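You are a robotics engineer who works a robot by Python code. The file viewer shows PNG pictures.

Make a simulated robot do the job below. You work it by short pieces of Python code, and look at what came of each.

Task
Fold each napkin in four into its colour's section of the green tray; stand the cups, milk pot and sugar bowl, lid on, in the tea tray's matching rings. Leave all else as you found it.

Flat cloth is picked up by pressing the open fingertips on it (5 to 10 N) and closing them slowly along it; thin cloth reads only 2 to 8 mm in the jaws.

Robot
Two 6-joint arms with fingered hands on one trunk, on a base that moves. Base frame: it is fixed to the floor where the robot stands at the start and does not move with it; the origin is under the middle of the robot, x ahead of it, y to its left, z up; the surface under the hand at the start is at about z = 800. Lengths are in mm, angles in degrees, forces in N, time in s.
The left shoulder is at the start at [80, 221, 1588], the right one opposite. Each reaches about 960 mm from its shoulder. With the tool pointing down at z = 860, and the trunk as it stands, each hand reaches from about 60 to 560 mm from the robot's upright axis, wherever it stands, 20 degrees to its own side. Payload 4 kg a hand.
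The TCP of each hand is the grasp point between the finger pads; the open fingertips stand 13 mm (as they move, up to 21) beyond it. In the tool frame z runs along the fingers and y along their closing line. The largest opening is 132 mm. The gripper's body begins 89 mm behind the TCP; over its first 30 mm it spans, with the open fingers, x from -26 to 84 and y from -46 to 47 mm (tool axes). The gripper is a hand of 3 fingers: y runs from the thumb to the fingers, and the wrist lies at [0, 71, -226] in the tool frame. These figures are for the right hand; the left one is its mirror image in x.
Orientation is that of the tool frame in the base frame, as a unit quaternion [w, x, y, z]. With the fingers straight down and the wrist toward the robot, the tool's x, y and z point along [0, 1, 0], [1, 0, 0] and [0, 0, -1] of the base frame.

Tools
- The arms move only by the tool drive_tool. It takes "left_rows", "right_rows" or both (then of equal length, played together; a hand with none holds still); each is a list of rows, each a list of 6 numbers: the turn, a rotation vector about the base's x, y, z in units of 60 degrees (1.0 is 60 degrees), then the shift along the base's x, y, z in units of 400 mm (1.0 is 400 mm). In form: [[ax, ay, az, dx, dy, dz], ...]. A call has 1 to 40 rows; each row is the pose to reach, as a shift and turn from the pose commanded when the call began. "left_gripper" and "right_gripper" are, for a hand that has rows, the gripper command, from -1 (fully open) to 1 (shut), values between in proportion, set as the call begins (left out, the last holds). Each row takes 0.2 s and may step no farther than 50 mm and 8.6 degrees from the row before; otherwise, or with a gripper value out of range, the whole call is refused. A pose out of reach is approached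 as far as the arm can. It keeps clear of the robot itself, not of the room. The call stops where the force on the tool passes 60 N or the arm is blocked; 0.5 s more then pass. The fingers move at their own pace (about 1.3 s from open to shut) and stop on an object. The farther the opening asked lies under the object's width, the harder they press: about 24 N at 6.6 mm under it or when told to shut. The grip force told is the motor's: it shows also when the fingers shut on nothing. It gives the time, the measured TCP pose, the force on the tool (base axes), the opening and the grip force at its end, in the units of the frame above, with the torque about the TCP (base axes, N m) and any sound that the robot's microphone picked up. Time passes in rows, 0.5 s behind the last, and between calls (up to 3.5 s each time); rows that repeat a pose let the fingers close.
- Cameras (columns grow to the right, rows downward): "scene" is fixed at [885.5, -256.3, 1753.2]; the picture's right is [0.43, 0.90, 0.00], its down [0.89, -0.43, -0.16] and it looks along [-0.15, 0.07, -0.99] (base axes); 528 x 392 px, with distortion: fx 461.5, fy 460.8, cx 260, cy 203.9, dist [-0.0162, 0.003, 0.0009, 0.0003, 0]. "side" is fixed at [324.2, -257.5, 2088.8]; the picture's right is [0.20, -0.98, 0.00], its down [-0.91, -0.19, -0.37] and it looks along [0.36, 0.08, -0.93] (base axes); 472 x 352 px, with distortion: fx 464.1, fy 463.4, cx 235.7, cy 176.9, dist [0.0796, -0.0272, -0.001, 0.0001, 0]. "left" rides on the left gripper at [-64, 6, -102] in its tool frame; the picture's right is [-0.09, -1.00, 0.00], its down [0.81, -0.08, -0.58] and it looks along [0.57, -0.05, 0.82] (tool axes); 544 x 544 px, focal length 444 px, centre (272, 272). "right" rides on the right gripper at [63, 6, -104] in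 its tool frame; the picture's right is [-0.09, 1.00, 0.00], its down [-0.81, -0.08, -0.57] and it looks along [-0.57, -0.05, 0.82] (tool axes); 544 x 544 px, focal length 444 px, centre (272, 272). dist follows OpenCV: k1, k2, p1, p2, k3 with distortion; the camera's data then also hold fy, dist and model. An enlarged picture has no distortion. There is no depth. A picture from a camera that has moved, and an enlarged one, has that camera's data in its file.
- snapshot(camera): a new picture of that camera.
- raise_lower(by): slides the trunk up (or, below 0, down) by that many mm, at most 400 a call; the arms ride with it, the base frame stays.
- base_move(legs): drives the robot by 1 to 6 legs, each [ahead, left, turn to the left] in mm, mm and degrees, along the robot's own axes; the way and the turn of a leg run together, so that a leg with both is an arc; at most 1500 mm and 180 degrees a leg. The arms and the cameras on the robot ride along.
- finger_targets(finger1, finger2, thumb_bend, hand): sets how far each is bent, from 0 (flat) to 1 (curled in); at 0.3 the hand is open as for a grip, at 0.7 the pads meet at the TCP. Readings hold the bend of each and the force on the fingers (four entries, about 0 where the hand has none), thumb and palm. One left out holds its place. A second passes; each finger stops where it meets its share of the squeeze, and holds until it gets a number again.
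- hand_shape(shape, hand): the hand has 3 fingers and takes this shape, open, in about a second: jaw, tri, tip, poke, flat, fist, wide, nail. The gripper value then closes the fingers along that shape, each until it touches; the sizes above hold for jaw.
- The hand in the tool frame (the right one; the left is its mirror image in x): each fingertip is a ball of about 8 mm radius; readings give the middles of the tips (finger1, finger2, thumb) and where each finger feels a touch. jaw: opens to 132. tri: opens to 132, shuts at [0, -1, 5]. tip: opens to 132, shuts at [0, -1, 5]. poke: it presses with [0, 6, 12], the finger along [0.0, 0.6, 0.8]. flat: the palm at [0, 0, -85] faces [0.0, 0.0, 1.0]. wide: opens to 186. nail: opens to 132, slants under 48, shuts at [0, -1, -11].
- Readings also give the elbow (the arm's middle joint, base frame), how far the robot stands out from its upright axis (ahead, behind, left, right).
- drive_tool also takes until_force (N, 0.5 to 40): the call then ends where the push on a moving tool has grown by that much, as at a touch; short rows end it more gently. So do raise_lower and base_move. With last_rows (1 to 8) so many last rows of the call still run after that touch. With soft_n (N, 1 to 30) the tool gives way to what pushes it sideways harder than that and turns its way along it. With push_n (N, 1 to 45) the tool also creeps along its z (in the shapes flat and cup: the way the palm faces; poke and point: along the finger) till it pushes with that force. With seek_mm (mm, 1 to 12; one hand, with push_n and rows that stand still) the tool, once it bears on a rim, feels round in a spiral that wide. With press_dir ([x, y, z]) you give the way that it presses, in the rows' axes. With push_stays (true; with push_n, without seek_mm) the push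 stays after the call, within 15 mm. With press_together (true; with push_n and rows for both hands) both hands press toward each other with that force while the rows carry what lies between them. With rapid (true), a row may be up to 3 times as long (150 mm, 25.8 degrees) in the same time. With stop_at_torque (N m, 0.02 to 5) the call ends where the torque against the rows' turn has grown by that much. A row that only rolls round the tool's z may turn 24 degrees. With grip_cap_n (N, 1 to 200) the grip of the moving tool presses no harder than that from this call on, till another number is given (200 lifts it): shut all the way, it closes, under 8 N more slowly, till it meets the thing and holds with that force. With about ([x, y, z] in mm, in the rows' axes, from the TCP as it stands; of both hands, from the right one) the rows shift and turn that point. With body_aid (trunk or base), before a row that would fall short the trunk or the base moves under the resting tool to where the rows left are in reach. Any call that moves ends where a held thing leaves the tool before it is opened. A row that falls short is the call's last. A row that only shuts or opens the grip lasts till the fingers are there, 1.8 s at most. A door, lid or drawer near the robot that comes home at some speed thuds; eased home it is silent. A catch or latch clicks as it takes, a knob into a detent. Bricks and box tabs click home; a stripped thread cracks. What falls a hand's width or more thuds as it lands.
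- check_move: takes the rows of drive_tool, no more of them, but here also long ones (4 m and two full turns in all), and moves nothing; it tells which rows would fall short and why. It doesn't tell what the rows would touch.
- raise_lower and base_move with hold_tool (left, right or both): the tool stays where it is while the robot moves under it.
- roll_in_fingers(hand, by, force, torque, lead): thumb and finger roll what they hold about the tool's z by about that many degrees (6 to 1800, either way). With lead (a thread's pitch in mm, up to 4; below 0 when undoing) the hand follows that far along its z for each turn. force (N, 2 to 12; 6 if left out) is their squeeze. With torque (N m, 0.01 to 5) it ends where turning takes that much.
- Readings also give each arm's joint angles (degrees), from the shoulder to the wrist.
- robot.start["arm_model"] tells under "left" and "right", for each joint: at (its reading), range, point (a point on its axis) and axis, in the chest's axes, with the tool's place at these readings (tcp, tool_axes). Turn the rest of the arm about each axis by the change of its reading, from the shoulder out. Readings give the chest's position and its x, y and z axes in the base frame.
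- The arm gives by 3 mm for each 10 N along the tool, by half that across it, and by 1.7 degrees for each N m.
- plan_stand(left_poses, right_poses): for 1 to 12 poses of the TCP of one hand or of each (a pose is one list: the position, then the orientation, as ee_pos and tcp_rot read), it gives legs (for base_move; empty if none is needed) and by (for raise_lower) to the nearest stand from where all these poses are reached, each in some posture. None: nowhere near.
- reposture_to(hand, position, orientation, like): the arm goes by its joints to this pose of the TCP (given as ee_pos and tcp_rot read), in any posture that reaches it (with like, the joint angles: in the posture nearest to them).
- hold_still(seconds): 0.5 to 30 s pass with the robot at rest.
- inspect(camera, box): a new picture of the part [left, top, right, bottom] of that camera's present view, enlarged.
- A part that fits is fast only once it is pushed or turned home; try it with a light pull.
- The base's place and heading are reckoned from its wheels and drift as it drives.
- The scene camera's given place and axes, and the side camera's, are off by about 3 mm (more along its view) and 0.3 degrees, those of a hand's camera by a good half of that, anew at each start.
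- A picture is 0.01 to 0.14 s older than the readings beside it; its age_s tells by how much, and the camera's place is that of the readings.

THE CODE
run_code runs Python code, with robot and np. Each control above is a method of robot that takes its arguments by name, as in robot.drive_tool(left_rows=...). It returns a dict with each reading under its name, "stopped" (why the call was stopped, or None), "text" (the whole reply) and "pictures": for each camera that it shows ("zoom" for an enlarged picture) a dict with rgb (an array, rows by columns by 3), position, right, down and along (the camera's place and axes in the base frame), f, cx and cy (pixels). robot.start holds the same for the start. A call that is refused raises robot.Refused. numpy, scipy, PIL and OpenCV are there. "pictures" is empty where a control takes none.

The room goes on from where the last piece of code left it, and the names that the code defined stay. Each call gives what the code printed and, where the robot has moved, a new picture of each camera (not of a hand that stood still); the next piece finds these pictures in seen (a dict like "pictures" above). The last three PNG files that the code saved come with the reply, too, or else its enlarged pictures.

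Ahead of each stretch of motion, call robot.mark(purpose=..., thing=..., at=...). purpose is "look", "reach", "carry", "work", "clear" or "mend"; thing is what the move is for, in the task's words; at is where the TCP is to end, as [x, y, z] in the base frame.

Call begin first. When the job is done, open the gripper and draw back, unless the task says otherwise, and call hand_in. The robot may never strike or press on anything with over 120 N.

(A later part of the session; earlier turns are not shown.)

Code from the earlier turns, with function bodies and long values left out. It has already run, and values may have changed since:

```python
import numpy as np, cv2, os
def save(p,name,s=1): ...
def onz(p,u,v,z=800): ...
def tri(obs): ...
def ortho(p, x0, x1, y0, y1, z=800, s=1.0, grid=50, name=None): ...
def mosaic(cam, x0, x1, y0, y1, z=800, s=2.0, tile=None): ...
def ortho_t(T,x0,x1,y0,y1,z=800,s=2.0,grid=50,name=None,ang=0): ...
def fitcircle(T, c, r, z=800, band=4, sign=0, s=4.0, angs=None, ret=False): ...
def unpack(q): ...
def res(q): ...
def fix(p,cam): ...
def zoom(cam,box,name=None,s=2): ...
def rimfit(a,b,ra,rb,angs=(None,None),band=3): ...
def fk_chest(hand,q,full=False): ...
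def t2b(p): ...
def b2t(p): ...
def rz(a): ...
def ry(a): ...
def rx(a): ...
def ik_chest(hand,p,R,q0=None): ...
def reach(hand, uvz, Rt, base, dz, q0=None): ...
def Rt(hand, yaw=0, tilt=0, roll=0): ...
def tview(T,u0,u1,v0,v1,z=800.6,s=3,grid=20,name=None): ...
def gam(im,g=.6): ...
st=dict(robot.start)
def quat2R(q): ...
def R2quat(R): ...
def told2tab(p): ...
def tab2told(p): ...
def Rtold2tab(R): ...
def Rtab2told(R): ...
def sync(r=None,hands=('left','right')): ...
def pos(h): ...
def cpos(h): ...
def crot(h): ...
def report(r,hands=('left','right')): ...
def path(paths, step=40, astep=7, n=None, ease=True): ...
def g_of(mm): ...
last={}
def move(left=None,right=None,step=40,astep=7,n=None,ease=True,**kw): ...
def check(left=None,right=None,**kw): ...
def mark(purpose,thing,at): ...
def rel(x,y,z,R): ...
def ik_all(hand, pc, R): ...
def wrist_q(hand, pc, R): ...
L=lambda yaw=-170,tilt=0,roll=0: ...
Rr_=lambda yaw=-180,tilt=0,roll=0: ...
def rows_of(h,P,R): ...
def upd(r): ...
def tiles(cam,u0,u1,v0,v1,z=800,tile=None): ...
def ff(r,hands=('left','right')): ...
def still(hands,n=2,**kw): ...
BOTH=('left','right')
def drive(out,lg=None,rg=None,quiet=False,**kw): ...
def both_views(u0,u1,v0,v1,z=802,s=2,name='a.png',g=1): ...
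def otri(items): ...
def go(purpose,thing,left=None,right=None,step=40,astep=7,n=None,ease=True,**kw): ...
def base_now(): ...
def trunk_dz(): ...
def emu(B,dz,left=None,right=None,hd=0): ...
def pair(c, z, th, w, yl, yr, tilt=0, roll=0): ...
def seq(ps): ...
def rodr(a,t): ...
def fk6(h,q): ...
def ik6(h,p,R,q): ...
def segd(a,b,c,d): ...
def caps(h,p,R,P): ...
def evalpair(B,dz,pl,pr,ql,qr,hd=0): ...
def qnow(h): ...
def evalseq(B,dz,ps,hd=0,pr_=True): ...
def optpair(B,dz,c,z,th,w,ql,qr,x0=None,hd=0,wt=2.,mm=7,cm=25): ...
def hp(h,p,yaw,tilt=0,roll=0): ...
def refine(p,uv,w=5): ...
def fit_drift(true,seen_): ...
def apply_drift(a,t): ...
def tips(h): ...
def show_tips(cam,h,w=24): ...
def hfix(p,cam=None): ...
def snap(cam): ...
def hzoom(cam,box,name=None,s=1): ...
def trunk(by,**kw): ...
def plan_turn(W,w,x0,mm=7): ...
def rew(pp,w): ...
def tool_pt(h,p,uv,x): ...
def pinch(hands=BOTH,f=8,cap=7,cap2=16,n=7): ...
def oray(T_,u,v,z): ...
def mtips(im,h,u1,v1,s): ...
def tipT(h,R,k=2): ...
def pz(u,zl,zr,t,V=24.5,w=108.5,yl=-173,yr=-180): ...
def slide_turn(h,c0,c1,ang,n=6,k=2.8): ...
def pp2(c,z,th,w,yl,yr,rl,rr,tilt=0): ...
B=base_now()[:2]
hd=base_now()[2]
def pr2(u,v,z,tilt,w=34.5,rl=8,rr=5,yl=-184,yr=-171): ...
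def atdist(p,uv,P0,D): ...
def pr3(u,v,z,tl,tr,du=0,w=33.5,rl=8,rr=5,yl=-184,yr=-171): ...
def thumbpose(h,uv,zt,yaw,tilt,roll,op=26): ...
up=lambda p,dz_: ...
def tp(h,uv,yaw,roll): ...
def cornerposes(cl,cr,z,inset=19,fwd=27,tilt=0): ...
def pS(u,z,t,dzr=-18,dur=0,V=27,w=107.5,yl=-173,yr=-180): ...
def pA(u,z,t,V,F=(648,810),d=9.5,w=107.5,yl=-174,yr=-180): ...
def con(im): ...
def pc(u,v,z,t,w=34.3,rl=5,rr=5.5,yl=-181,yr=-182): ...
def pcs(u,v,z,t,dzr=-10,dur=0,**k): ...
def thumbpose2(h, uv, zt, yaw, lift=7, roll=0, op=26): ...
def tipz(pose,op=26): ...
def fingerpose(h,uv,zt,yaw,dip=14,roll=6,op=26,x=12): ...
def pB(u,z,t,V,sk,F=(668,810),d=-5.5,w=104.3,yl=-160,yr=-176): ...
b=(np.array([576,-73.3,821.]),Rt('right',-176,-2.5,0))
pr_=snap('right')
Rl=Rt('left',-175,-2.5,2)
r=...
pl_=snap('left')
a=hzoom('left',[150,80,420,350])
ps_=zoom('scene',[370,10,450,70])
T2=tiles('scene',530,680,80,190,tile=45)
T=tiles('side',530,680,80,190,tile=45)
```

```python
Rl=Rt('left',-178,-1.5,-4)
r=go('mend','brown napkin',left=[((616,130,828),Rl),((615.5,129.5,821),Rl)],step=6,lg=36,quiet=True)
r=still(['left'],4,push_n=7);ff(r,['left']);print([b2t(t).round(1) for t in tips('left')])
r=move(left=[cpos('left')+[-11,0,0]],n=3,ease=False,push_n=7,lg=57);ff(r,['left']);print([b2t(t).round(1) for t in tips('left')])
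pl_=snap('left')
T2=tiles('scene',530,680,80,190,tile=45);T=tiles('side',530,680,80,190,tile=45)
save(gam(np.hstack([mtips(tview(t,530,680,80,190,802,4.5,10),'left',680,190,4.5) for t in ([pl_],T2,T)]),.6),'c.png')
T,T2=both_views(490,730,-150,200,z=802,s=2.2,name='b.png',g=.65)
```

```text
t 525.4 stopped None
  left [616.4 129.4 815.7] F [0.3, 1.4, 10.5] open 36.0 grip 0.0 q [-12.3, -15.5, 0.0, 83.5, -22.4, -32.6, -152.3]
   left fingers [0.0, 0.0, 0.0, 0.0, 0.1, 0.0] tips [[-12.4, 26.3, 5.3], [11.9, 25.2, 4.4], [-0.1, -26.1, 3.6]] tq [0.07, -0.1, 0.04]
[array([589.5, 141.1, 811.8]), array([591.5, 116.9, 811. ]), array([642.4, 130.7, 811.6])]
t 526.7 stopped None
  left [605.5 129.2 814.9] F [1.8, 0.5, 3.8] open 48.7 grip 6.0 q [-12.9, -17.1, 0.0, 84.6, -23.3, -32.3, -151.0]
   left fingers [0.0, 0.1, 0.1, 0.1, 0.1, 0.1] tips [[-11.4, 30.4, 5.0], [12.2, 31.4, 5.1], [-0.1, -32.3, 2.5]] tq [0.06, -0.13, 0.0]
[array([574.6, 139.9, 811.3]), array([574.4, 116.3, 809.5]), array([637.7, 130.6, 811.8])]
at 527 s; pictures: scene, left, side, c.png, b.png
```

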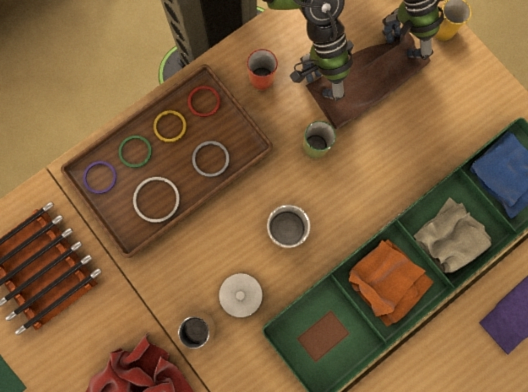

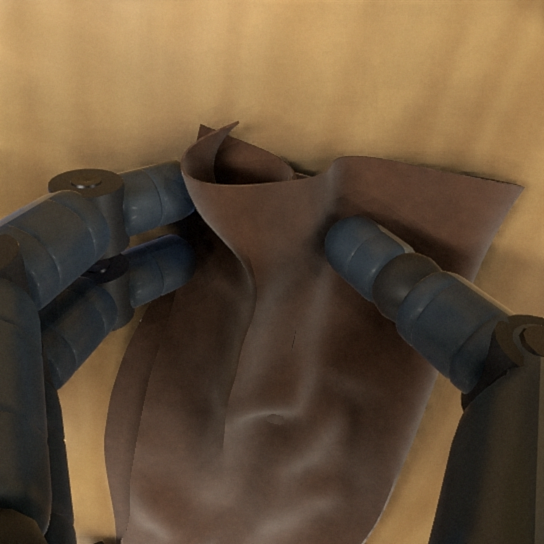

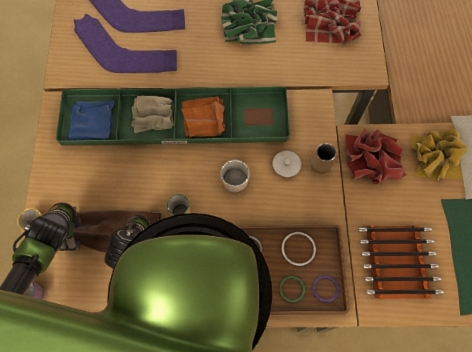

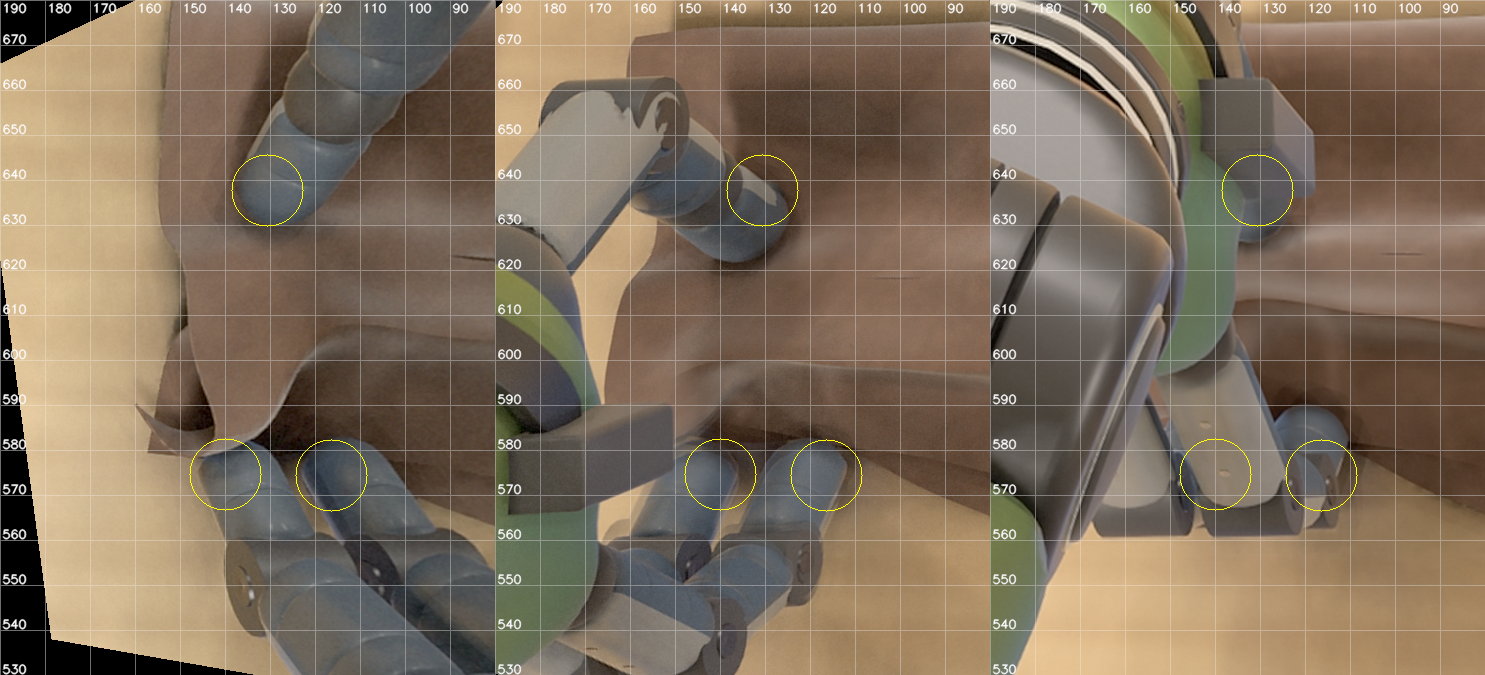

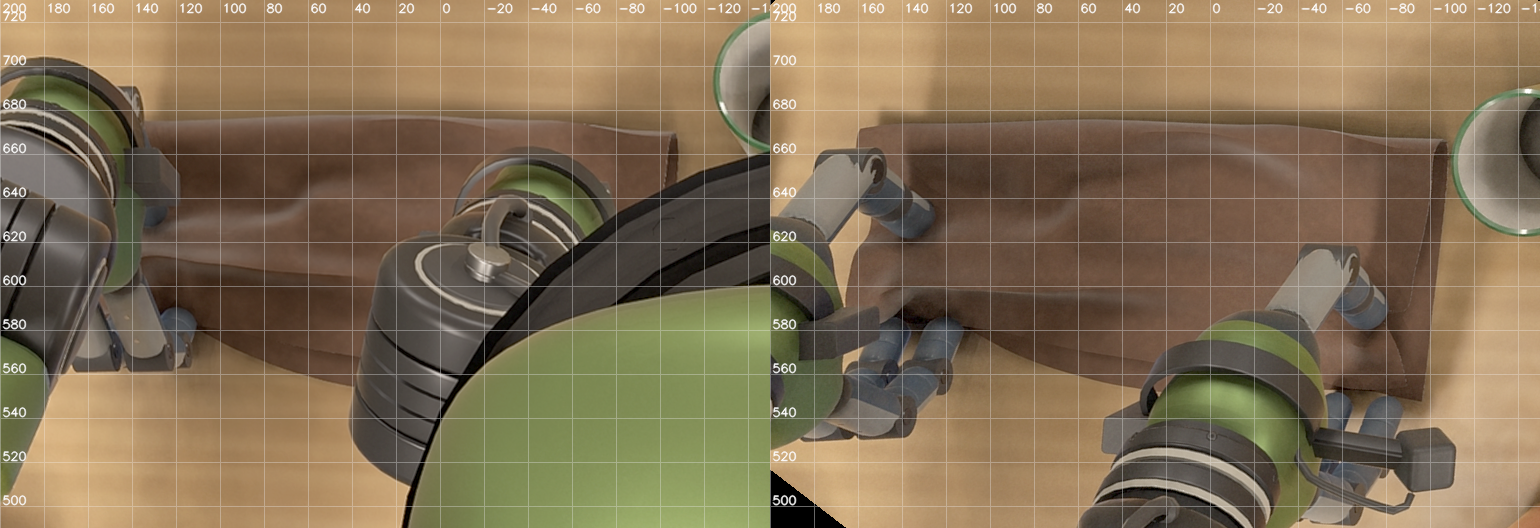

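```python
sync()
op=57
fp=fingerpose('left',(586.5,120),814,-181,8,0,op=op);print(fp[0],tipz(fp,op))
r=go('mend','brown napkin',left=[(cpos('left')+[-2,0,12],crot('left')),(fp[0]+[-3,2,11],fp[1]),fp],step=9);ff(r,['left']);print([b2t(t).round(1) for t in tips('left')])
pl_=snap('left')
T2=tiles('scene',530,680,60,190,tile=45);T=tiles('side',530,680,60,190,tile=45)
save(gam(np.hstack([mtips(tview(t,530,680,60,190,802,4,10),'left',680,190,4) for t in ([pl_],T2,T)]),.6),'c.png')
```

```text
[622.4  107.37 823.62] [[586.2  96.  814. ]
 [586.6 120.  814. ]
 [660.3 106.7 825.2]]
t 528.4 stopped stopped in row 5 (left hand): the held thing left the tool; the commanded pose is now the measured one
  left [603.4 128.  825. ] F [0.4, -0.2, -0.8] open 56.1 grip 0.1 q [-13.2, -18.7, 0.0, 87.6, -22.7, -32.4, -151.7]
   left fingers [0.0, 0.0, 0.1, 0.1, 0.1, 0.0] tips [[-11.5, 36.1, 4.6], [12.1, 35.3, 5.6], [-0.1, -37.3, 4.0]] tq [0.06, 0.05, 0.02]
[array([567. , 138.7, 821.2]), array([568.4, 115.3, 818.7]), array([640.6, 129.3, 820.9])]
at 528 s; pictures: scene, left, side, c.png
```

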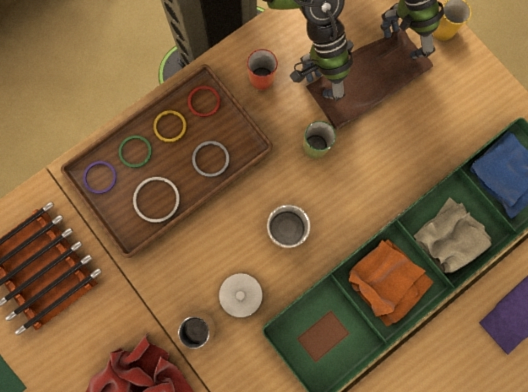

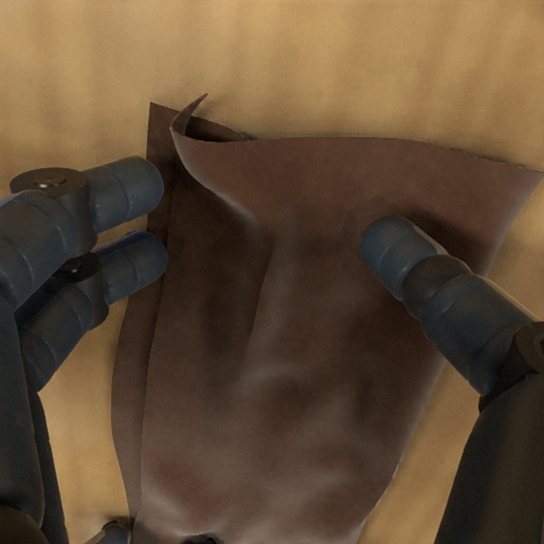

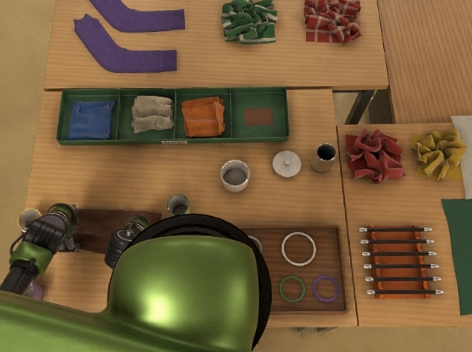

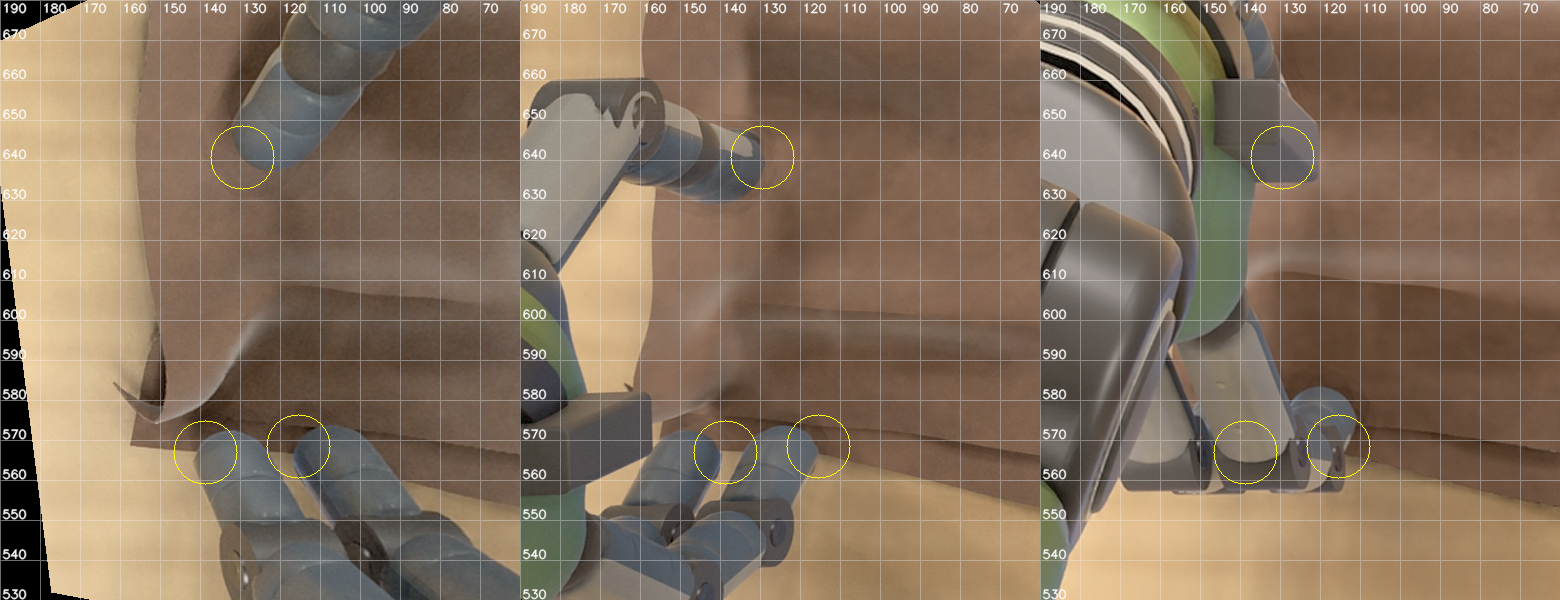

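```python
sync()
op=56
fp=fingerpose('left',(583,128),814,-181,8,0,op=op)
r=go('mend','brown napkin',left=[(fp[0]+[-2,1,8],fp[1]),fp],step=9,quiet=True)
r=still(['left'],3,push_n=4);ff(r,['left']);print([b2t(t).round(1) for t in tips('left')])
r=move(left=[cpos('left')+[-17,0,0]],n=3,ease=False,push_n=4);ff(r,['left']);print([b2t(t).round(1) for t in tips('left')])
pl_=snap('left')
T2=tiles('scene',530,690,60,190,tile=45);T=tiles('side',530,690,60,190,tile=45)
save(gam(np.hstack([mtips(tview(t,530,690,60,190,802,4,10),'left',690,190,4) for t in ([pl_],T2,T)]),.6),'c.png')
T,T2=both_views(490,730,-150,200,z=802,s=2.2,name='b.png',g=.65)
```

```text
t 531.3 stopped None
  left [618.9 115.7 820.3] F [0.4, -0.2, 1.5] open 56.7 grip 0.1 q [-12.4, -19.6, 0.0, 85.3, -24.2, -20.5, -149.5]
   left fingers [0.1, 0.0, 0.1, 0.1, 0.1, 0.1] tips [[-11.5, 36.1, 4.6], [12.1, 35.3, 5.6], [-0.1, -37.3, 4.0]] tq [0.02, 0.14, 0.0]
[array([583.9, 127.7, 811.1]), array([584.5, 104.1, 810.3]), array([656.4, 115.3, 821.1])]
t 532.6 stopped None
  left [603.7 115.4 819.8] F [2.9, 0.5, 5.5] open 55.2 grip 0.0 q [-13.5, -21.5, 0.0, 86.5, -26.9, -20.2, -146.2]
   left fingers [0.0, 0.0, 0.0, 0.1, 0.0, 0.0] tips [[-11.9, 34.5, 5.0], [11.5, 35.1, 4.3], [-0.1, -37.3, 4.0]] tq [-0.02, 0.31, -0.01]
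[array([570.3, 127.7, 810.4]), array([569.3, 104.4, 811. ]), array([641.2, 115. , 820.6])]
at 533 s; pictures: scene, left, side, c.png, b.png
```

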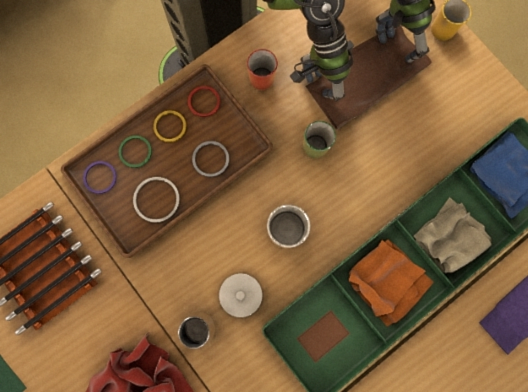

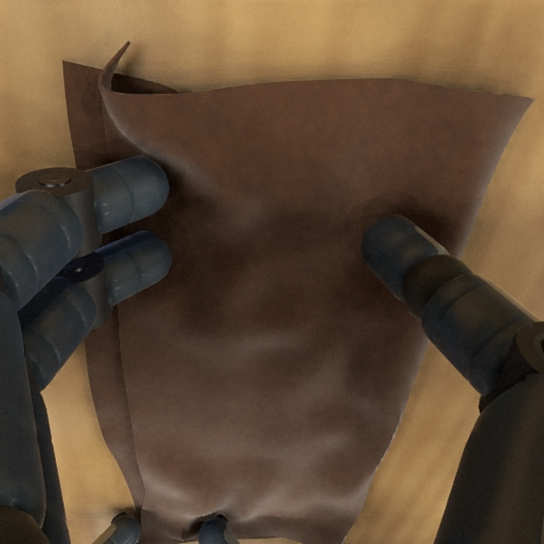

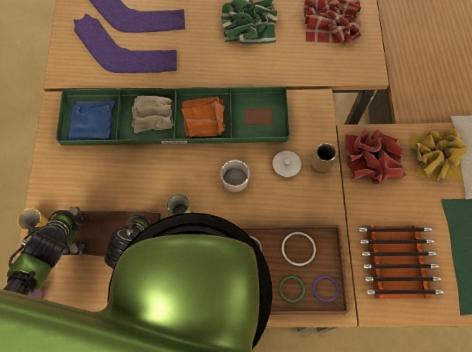

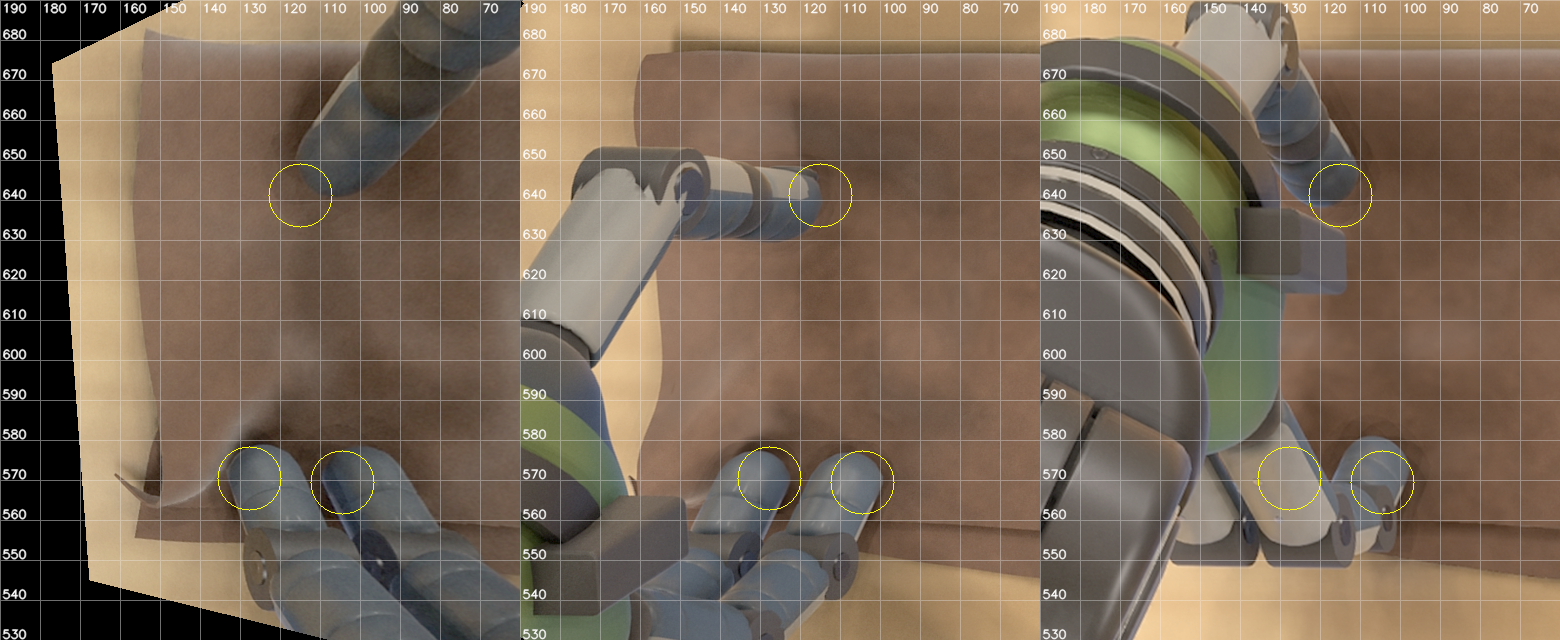

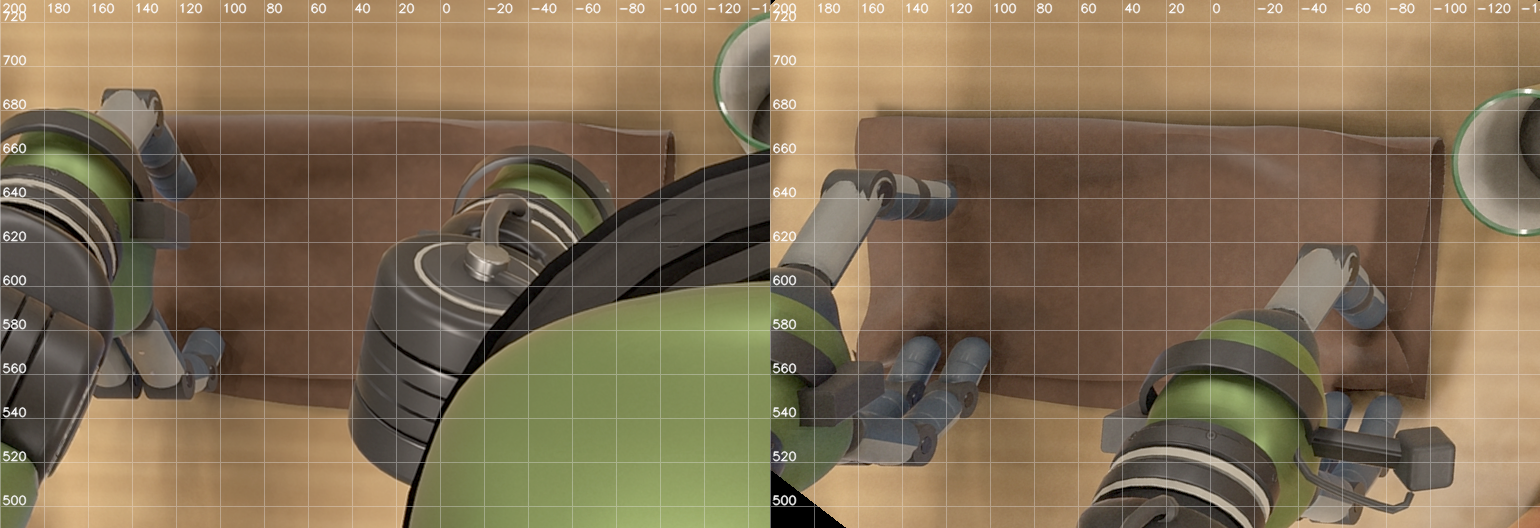

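```python
print({k:v for k,v in st.items() if 'stand' in k or 'robot' in k or 'chest' in k})
print(last['text'][:1500])
a=zoom('scene',[0,0,264,196]);b=zoom('side',[236,176,472,352])
save(gam(np.hstack([a['rgb'],cv2.resize(b['rgb'],(526,392))]),.7),'a.png',1.5)
```

```text
{'robot x, y, heading': [246.3, -7.4, 12.7], 'stands out': [430.0, 290.0, 310.0, 320.0], 'chest position': [248.2, -8.9, 1576.5], 'chest axes': [[0.9755, 0.2198, -0.0006], [-0.2198, 0.9755, -0.0001], [0.0005, 0.0002, 1.0]]}
time_s: 532.6
left_ee_pos: [566.4, 241.1, 819.8]
left_tcp_rot: [-0.05, 0.773, -0.631, 0.041]
left_ft_force: [2.9, 0.5, 5.5]
left_ft_torque: [-0.02, 0.31, -0.01]
left_opening: 55.2
left_grip_force: 0.0
left_shape: jaw
left_bend: [0.54, 0.54, 0.53]
left_finger forces: [0.0, 0.0, 0.0, 0.1, 0.0, 0.0]
left_fingertips: [[-11.9, 34.5, 5.0], [11.5, 35.1, 4.3], [-0.1, -37.3, 4.0]]
left_joint angles: [-13.5, -21.5, 0.0, 86.5, -26.9, -20.2, -146.2]
left_elbow: [175.0, 225.0, 1214.0]
right_ee_pos: [571.2, 49.6, 816.2]
right_tcp_rot: [0.015, 0.759, -0.651, -0.011]
right_ft_force: [-0.1, 0.1, 2.1]
right_ft_torque: [0.04, -0.04, 0.0]
right_opening: 29.4
right_grip_force: 0.2
right_shape: jaw
right_bend: [0.61, 0.61, 0.61]
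right_finger forces: [0.0, 0.0, 0.0, 0.0, 0.0, 0.0]
right_fingertips: [[11.7, 23.3, 5.2], [-11.2, 22.9, 5.5], [0.4, -23.2, 4.0]]
right_joint angles: [-48.8, -9.5, 0.0, 78.9, -39.0, -51.4, -107.2]
right_elbow: [362.0, -229.0, 1201.0]
left joints allow a turn about the tool's z of: [0.0, 0.0]
trunk travel left (down, up): [-829.0, 11.0]
robot x, y, heading: [246.3, -7.4, 12.7]
stands out: [430.0, 290.0, 310.0, 320.0]
chest position: [248.2, -8.9, 1576.5]
chest axes: [[0.9755, 0.2198, -0.0006], [-0.2198, 0.9755, -0.0001], [0.0005, 0.0002, 1.0]]
Traceback (most recent call last):
  File "code191", line 5, in <module>
    save(gam(np.hstack([a['rgb'],cv2.resize(b['rgb'],(526,392))]),.7),'a.png',1.5)
             ~~~~~~~~~^^^^^^^^^^^^^^^^^^^^^^^^^^^^^^^^^^^^^^^^^^^
ValueError: all the input array dimensions except for the concatenation axis must match exactly, but along dimension 0, the array at index 0 has size 393 and the array at index 1 has size 392
at 533 s; pictures: 1789_zoom.png, 1790_zoom.png
```

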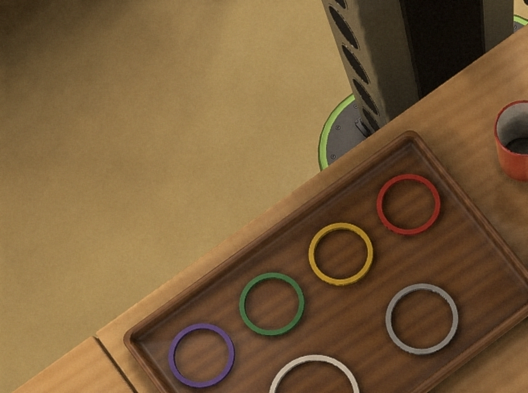

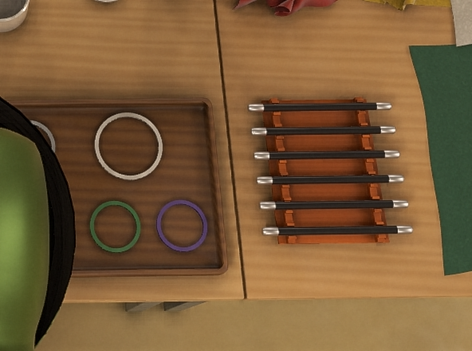

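```python
b=zoom('side',[285,315,355,345]);save(gam(b['rgb'],.6),'a.png',2.5);print(b['rgb'].shape)
bb=zoom('side',[236,176,472,352])
for px in ((127,311),(142,310),(165,311),(180,310)): print(px,b2t(onz(bb,*px,0)).round(0))
```

```text
(351, 472, 3)
(127, 311) [ 387. -588.    0.]
(142, 310) [ 389. -621.    0.]
(165, 311) [ 387. -669.    0.]
(180, 310) [ 388. -702.    0.]
at 533 s; pictures: a.png
```

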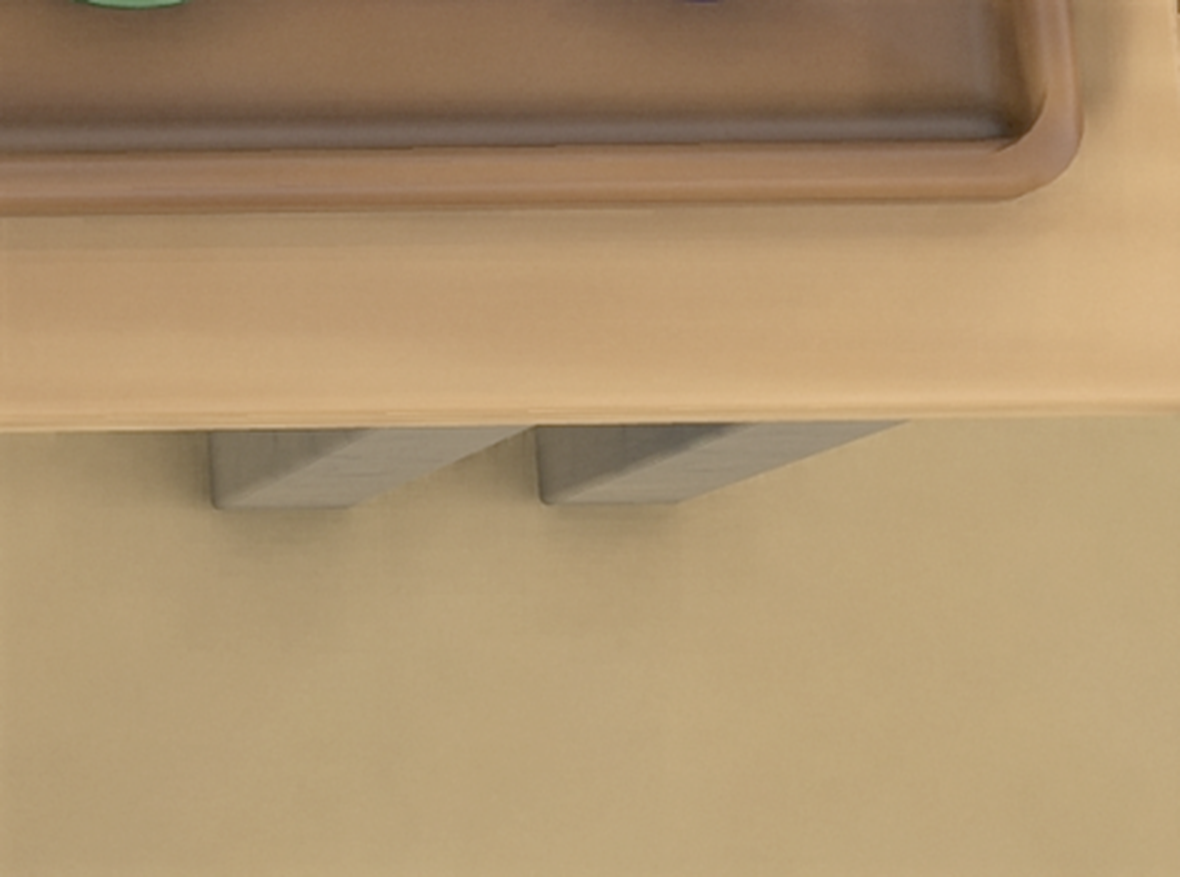

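```python
sync()
pl=[(cpos('left')+[0,-2,22],crot('left')),((602,92,890),L(-155,3,2)),((607,52,933),L(-115,0)),((611,27,950),L(-87,0))]
pr=[(cpos('right')+[3,-6,32],crot('right')),((585,-130,950),Rr_(-176,0)),((605,-185,1040),Rr_(-172,0)),((615,-205,1070),Rr_(-170,0))]
r=go('reach','brown napkin',pl,pr,step=42,lg=46,rg=46)
T,T2=both_views(490,730,-150,200,z=802,s=2.2,name='b.png',g=.65)
```

```text
t 537.4 stopped None
  left [609.5  27.3 947.4] F [1.4, -1.0, 0.6] open 45.9 grip 0.1 q [-35.2, -3.6, 0.0, 95.5, -34.4, -114.5, -60.7]
  right [ 614.7 -205.7 1069.9] F [-0.2, 0.3, 0.0] open 45.9 grip 0.0 q [-21.1, -19.8, 0.0, 130.6, -20.2, -76.3, -149.9]
at 537 s; pictures: scene, right, left, side, b.png
```

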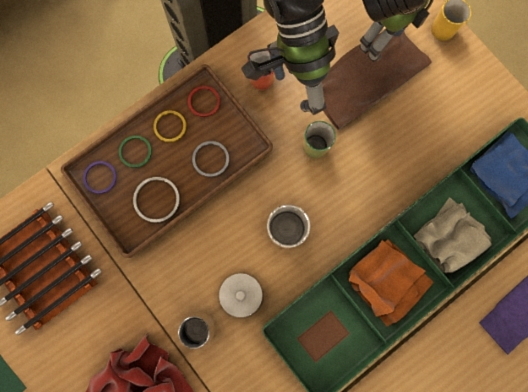

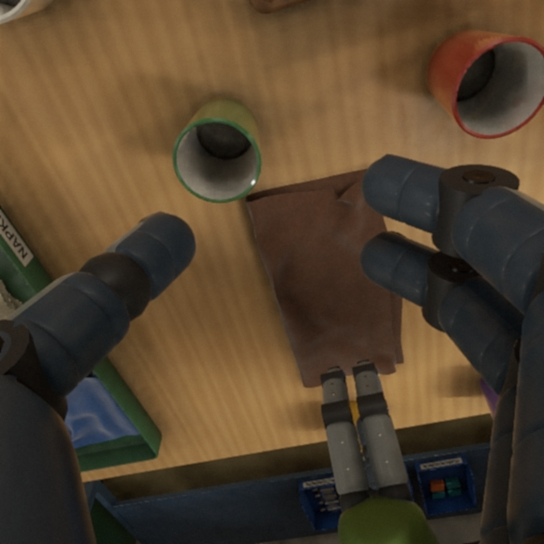

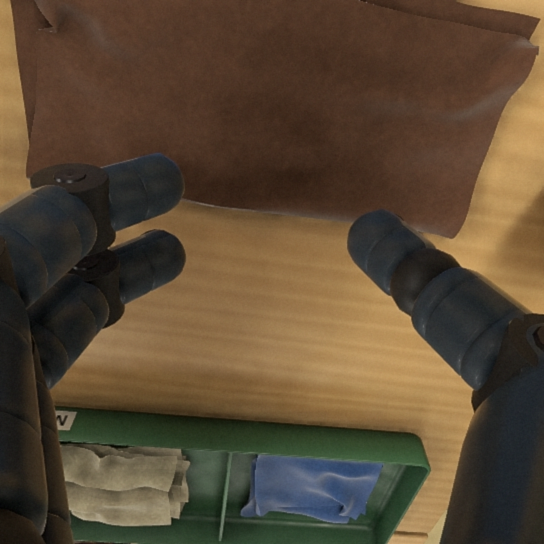

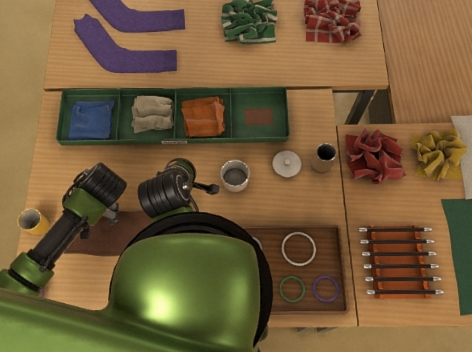

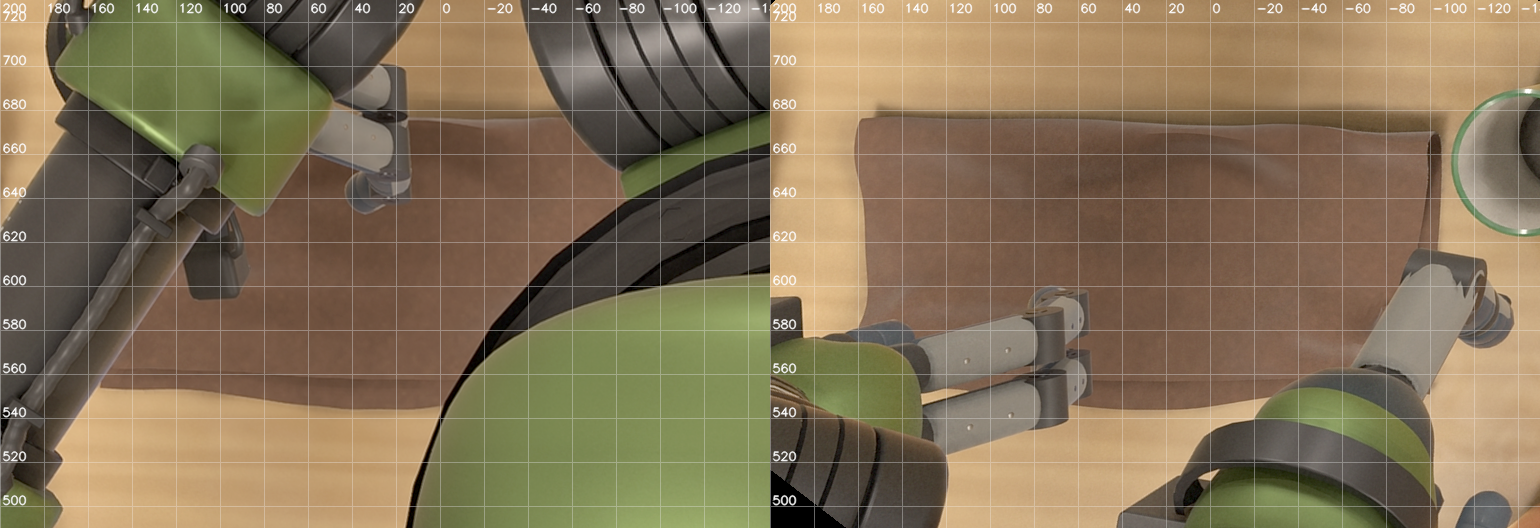

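```python
mark('reach','brown napkin',(610,27,819))
r=trunk(-128)
r=still(['left'],3,push_n=5);ff(r,['left'])
r=go('work','brown napkin',left=slide_turn('left',(610,27),(612,32),-94,k=1.5),astep=7.5,step=20,push_n=5);ff(r,['left'])
_=both_views(450,780,-70,150,s=2.4,g=.65)
```

```text
t 539.5 stopped None
  left [609.3  27.6 820.1] F [1.3, -0.8, 0.2] open 45.9 grip 0.1 q [-35.2, -3.6, 0.0, 95.6, -34.4, -114.5, -60.8]
  right [ 614.6 -205.3  942.9] F [0.4, 0.4, 0.4] open 45.9 grip 0.1 q [-21.2, -19.8, 0.0, 130.7, -20.3, -76.4, -149.9]
dz 138.9000000000001
t 540.5 stopped None
  left [608.8  27.6 815.7] F [2.0, -0.5, 1.1] open 45.9 grip 0.1 q [-35.2, -3.6, 0.0, 94.9, -34.3, -114.0, -60.3]
   left fingers [0.0, 0.0, 0.0, 0.0, 0.1, 0.0] tips [[-12.7, 30.5, 4.5], [12.2, 30.8, 4.8], [0.0, -32.2, 3.8]] tq [0.11, 0.24, 0.0]
t 544.2 stopped None
  left [612.6  32.2 815.5] F [0.7, -1.2, 5.4] open 45.6 grip 0.1 q [-29.7, -18.8, 0.0, 108.4, -21.7, -54.9, -144.7]
   left fingers [0.0, 0.0, 0.0, 0.0, 0.1, 0.0] tips [[-12.7, 30.5, 4.5], [12.2, 30.8, 4.8], [0.0, -32.2, 3.8]] tq [0.01, 0.26, 0.05]
at 544 s; pictures: scene, right, left, side, a.png
```

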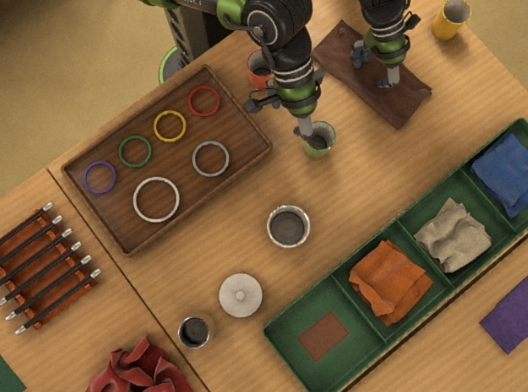

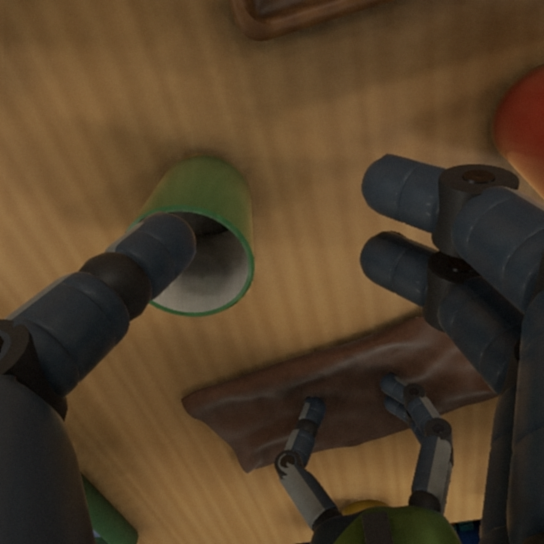

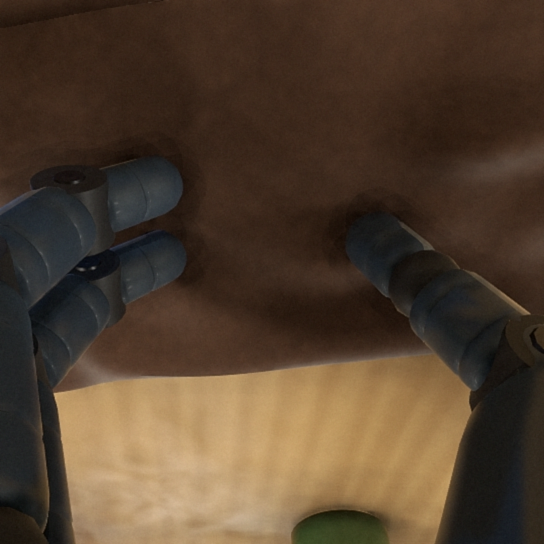

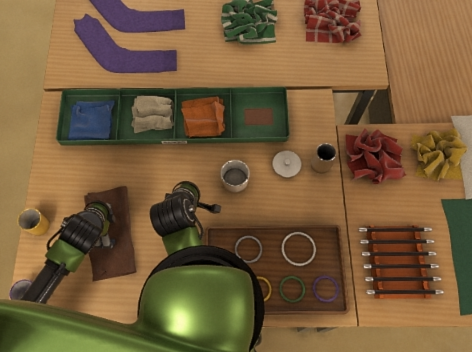

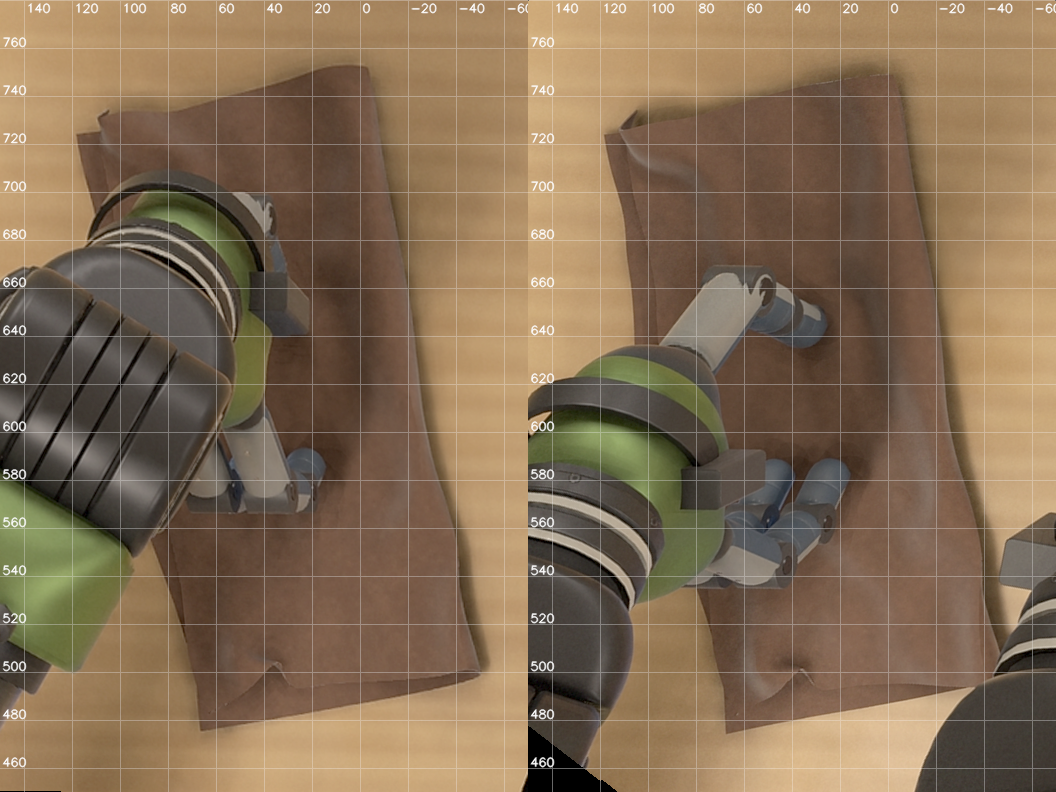

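```python
sync()
th=11.3
a,b=pp2((609.5,33),822,th,38,-180,-180,4,4.5)
pl=[(cpos('left')+[0,2,16],crot('left')),((606,58,842),rz(5)@L(-180,0,3)),up(a,14),a]
pr=[((615,-190,940),Rr_(-173,0)),((617,-90,915),rz(5)@Rr_(-180,0,3)),(b[0]+[1,-6,26],b[1]),b]
P=[((np.array(x[0],float),x[1]),(np.array(y[0],float),y[1])) for x,y in zip(pl,pr)]
evalseq(B,139,P,hd=hd)
r=go('reach','brown napkin',pl,pr,step=34)
pl_=snap('left');pr_=snap('right')
save(gam(np.hstack([mtips(tview([pl_],550,670,20,130,803,6,10),'left',670,130,6),mtips(tview([pr_],560,680,-60,50,803,6,10),'right',680,50,6)]),.6),'b.png')
_=both_views(450,780,-70,150,s=2.4,g=.65)
```

```text
0 [ -30.  -18.  111.  -21.  -58. -146.] 26 [ -23.  -19.  130.  -19.  -76. -151.] 17 clear 118
1 [ -25.  -21.  115.  -19.  -58. -145.] 27 [ -36.  -13.  121.  -18.  -72. -147.] 25 clear 60
2 [ -23.  -23.  115.  -22.  -58. -138.] 32 [ -45.   -7.  104.  -20.  -62. -141.] 31 clear -8
3 [ -23.  -22.  112.  -23.  -56. -137.] 35 [ -46.   -7.   99.  -22.  -58. -138.] 34 clear -14
t 547.2 stopped None
  left [602.2  71.3 819.4] F [1.2, -0.3, -0.8] open 46.2 grip 0.0 q [-23.3, -23.0, 0.0, 112.0, -23.1, -55.0, -137.1]
  right [617.8  -3.9 821.8] F [0.2, 0.2, 0.7] open 45.9 grip 0.1 q [-46.6, -6.7, 0.0, 98.9, -23.0, -58.1, -136.2]
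at 547 s; pictures: scene, right, left, side, b.png, a.png
```

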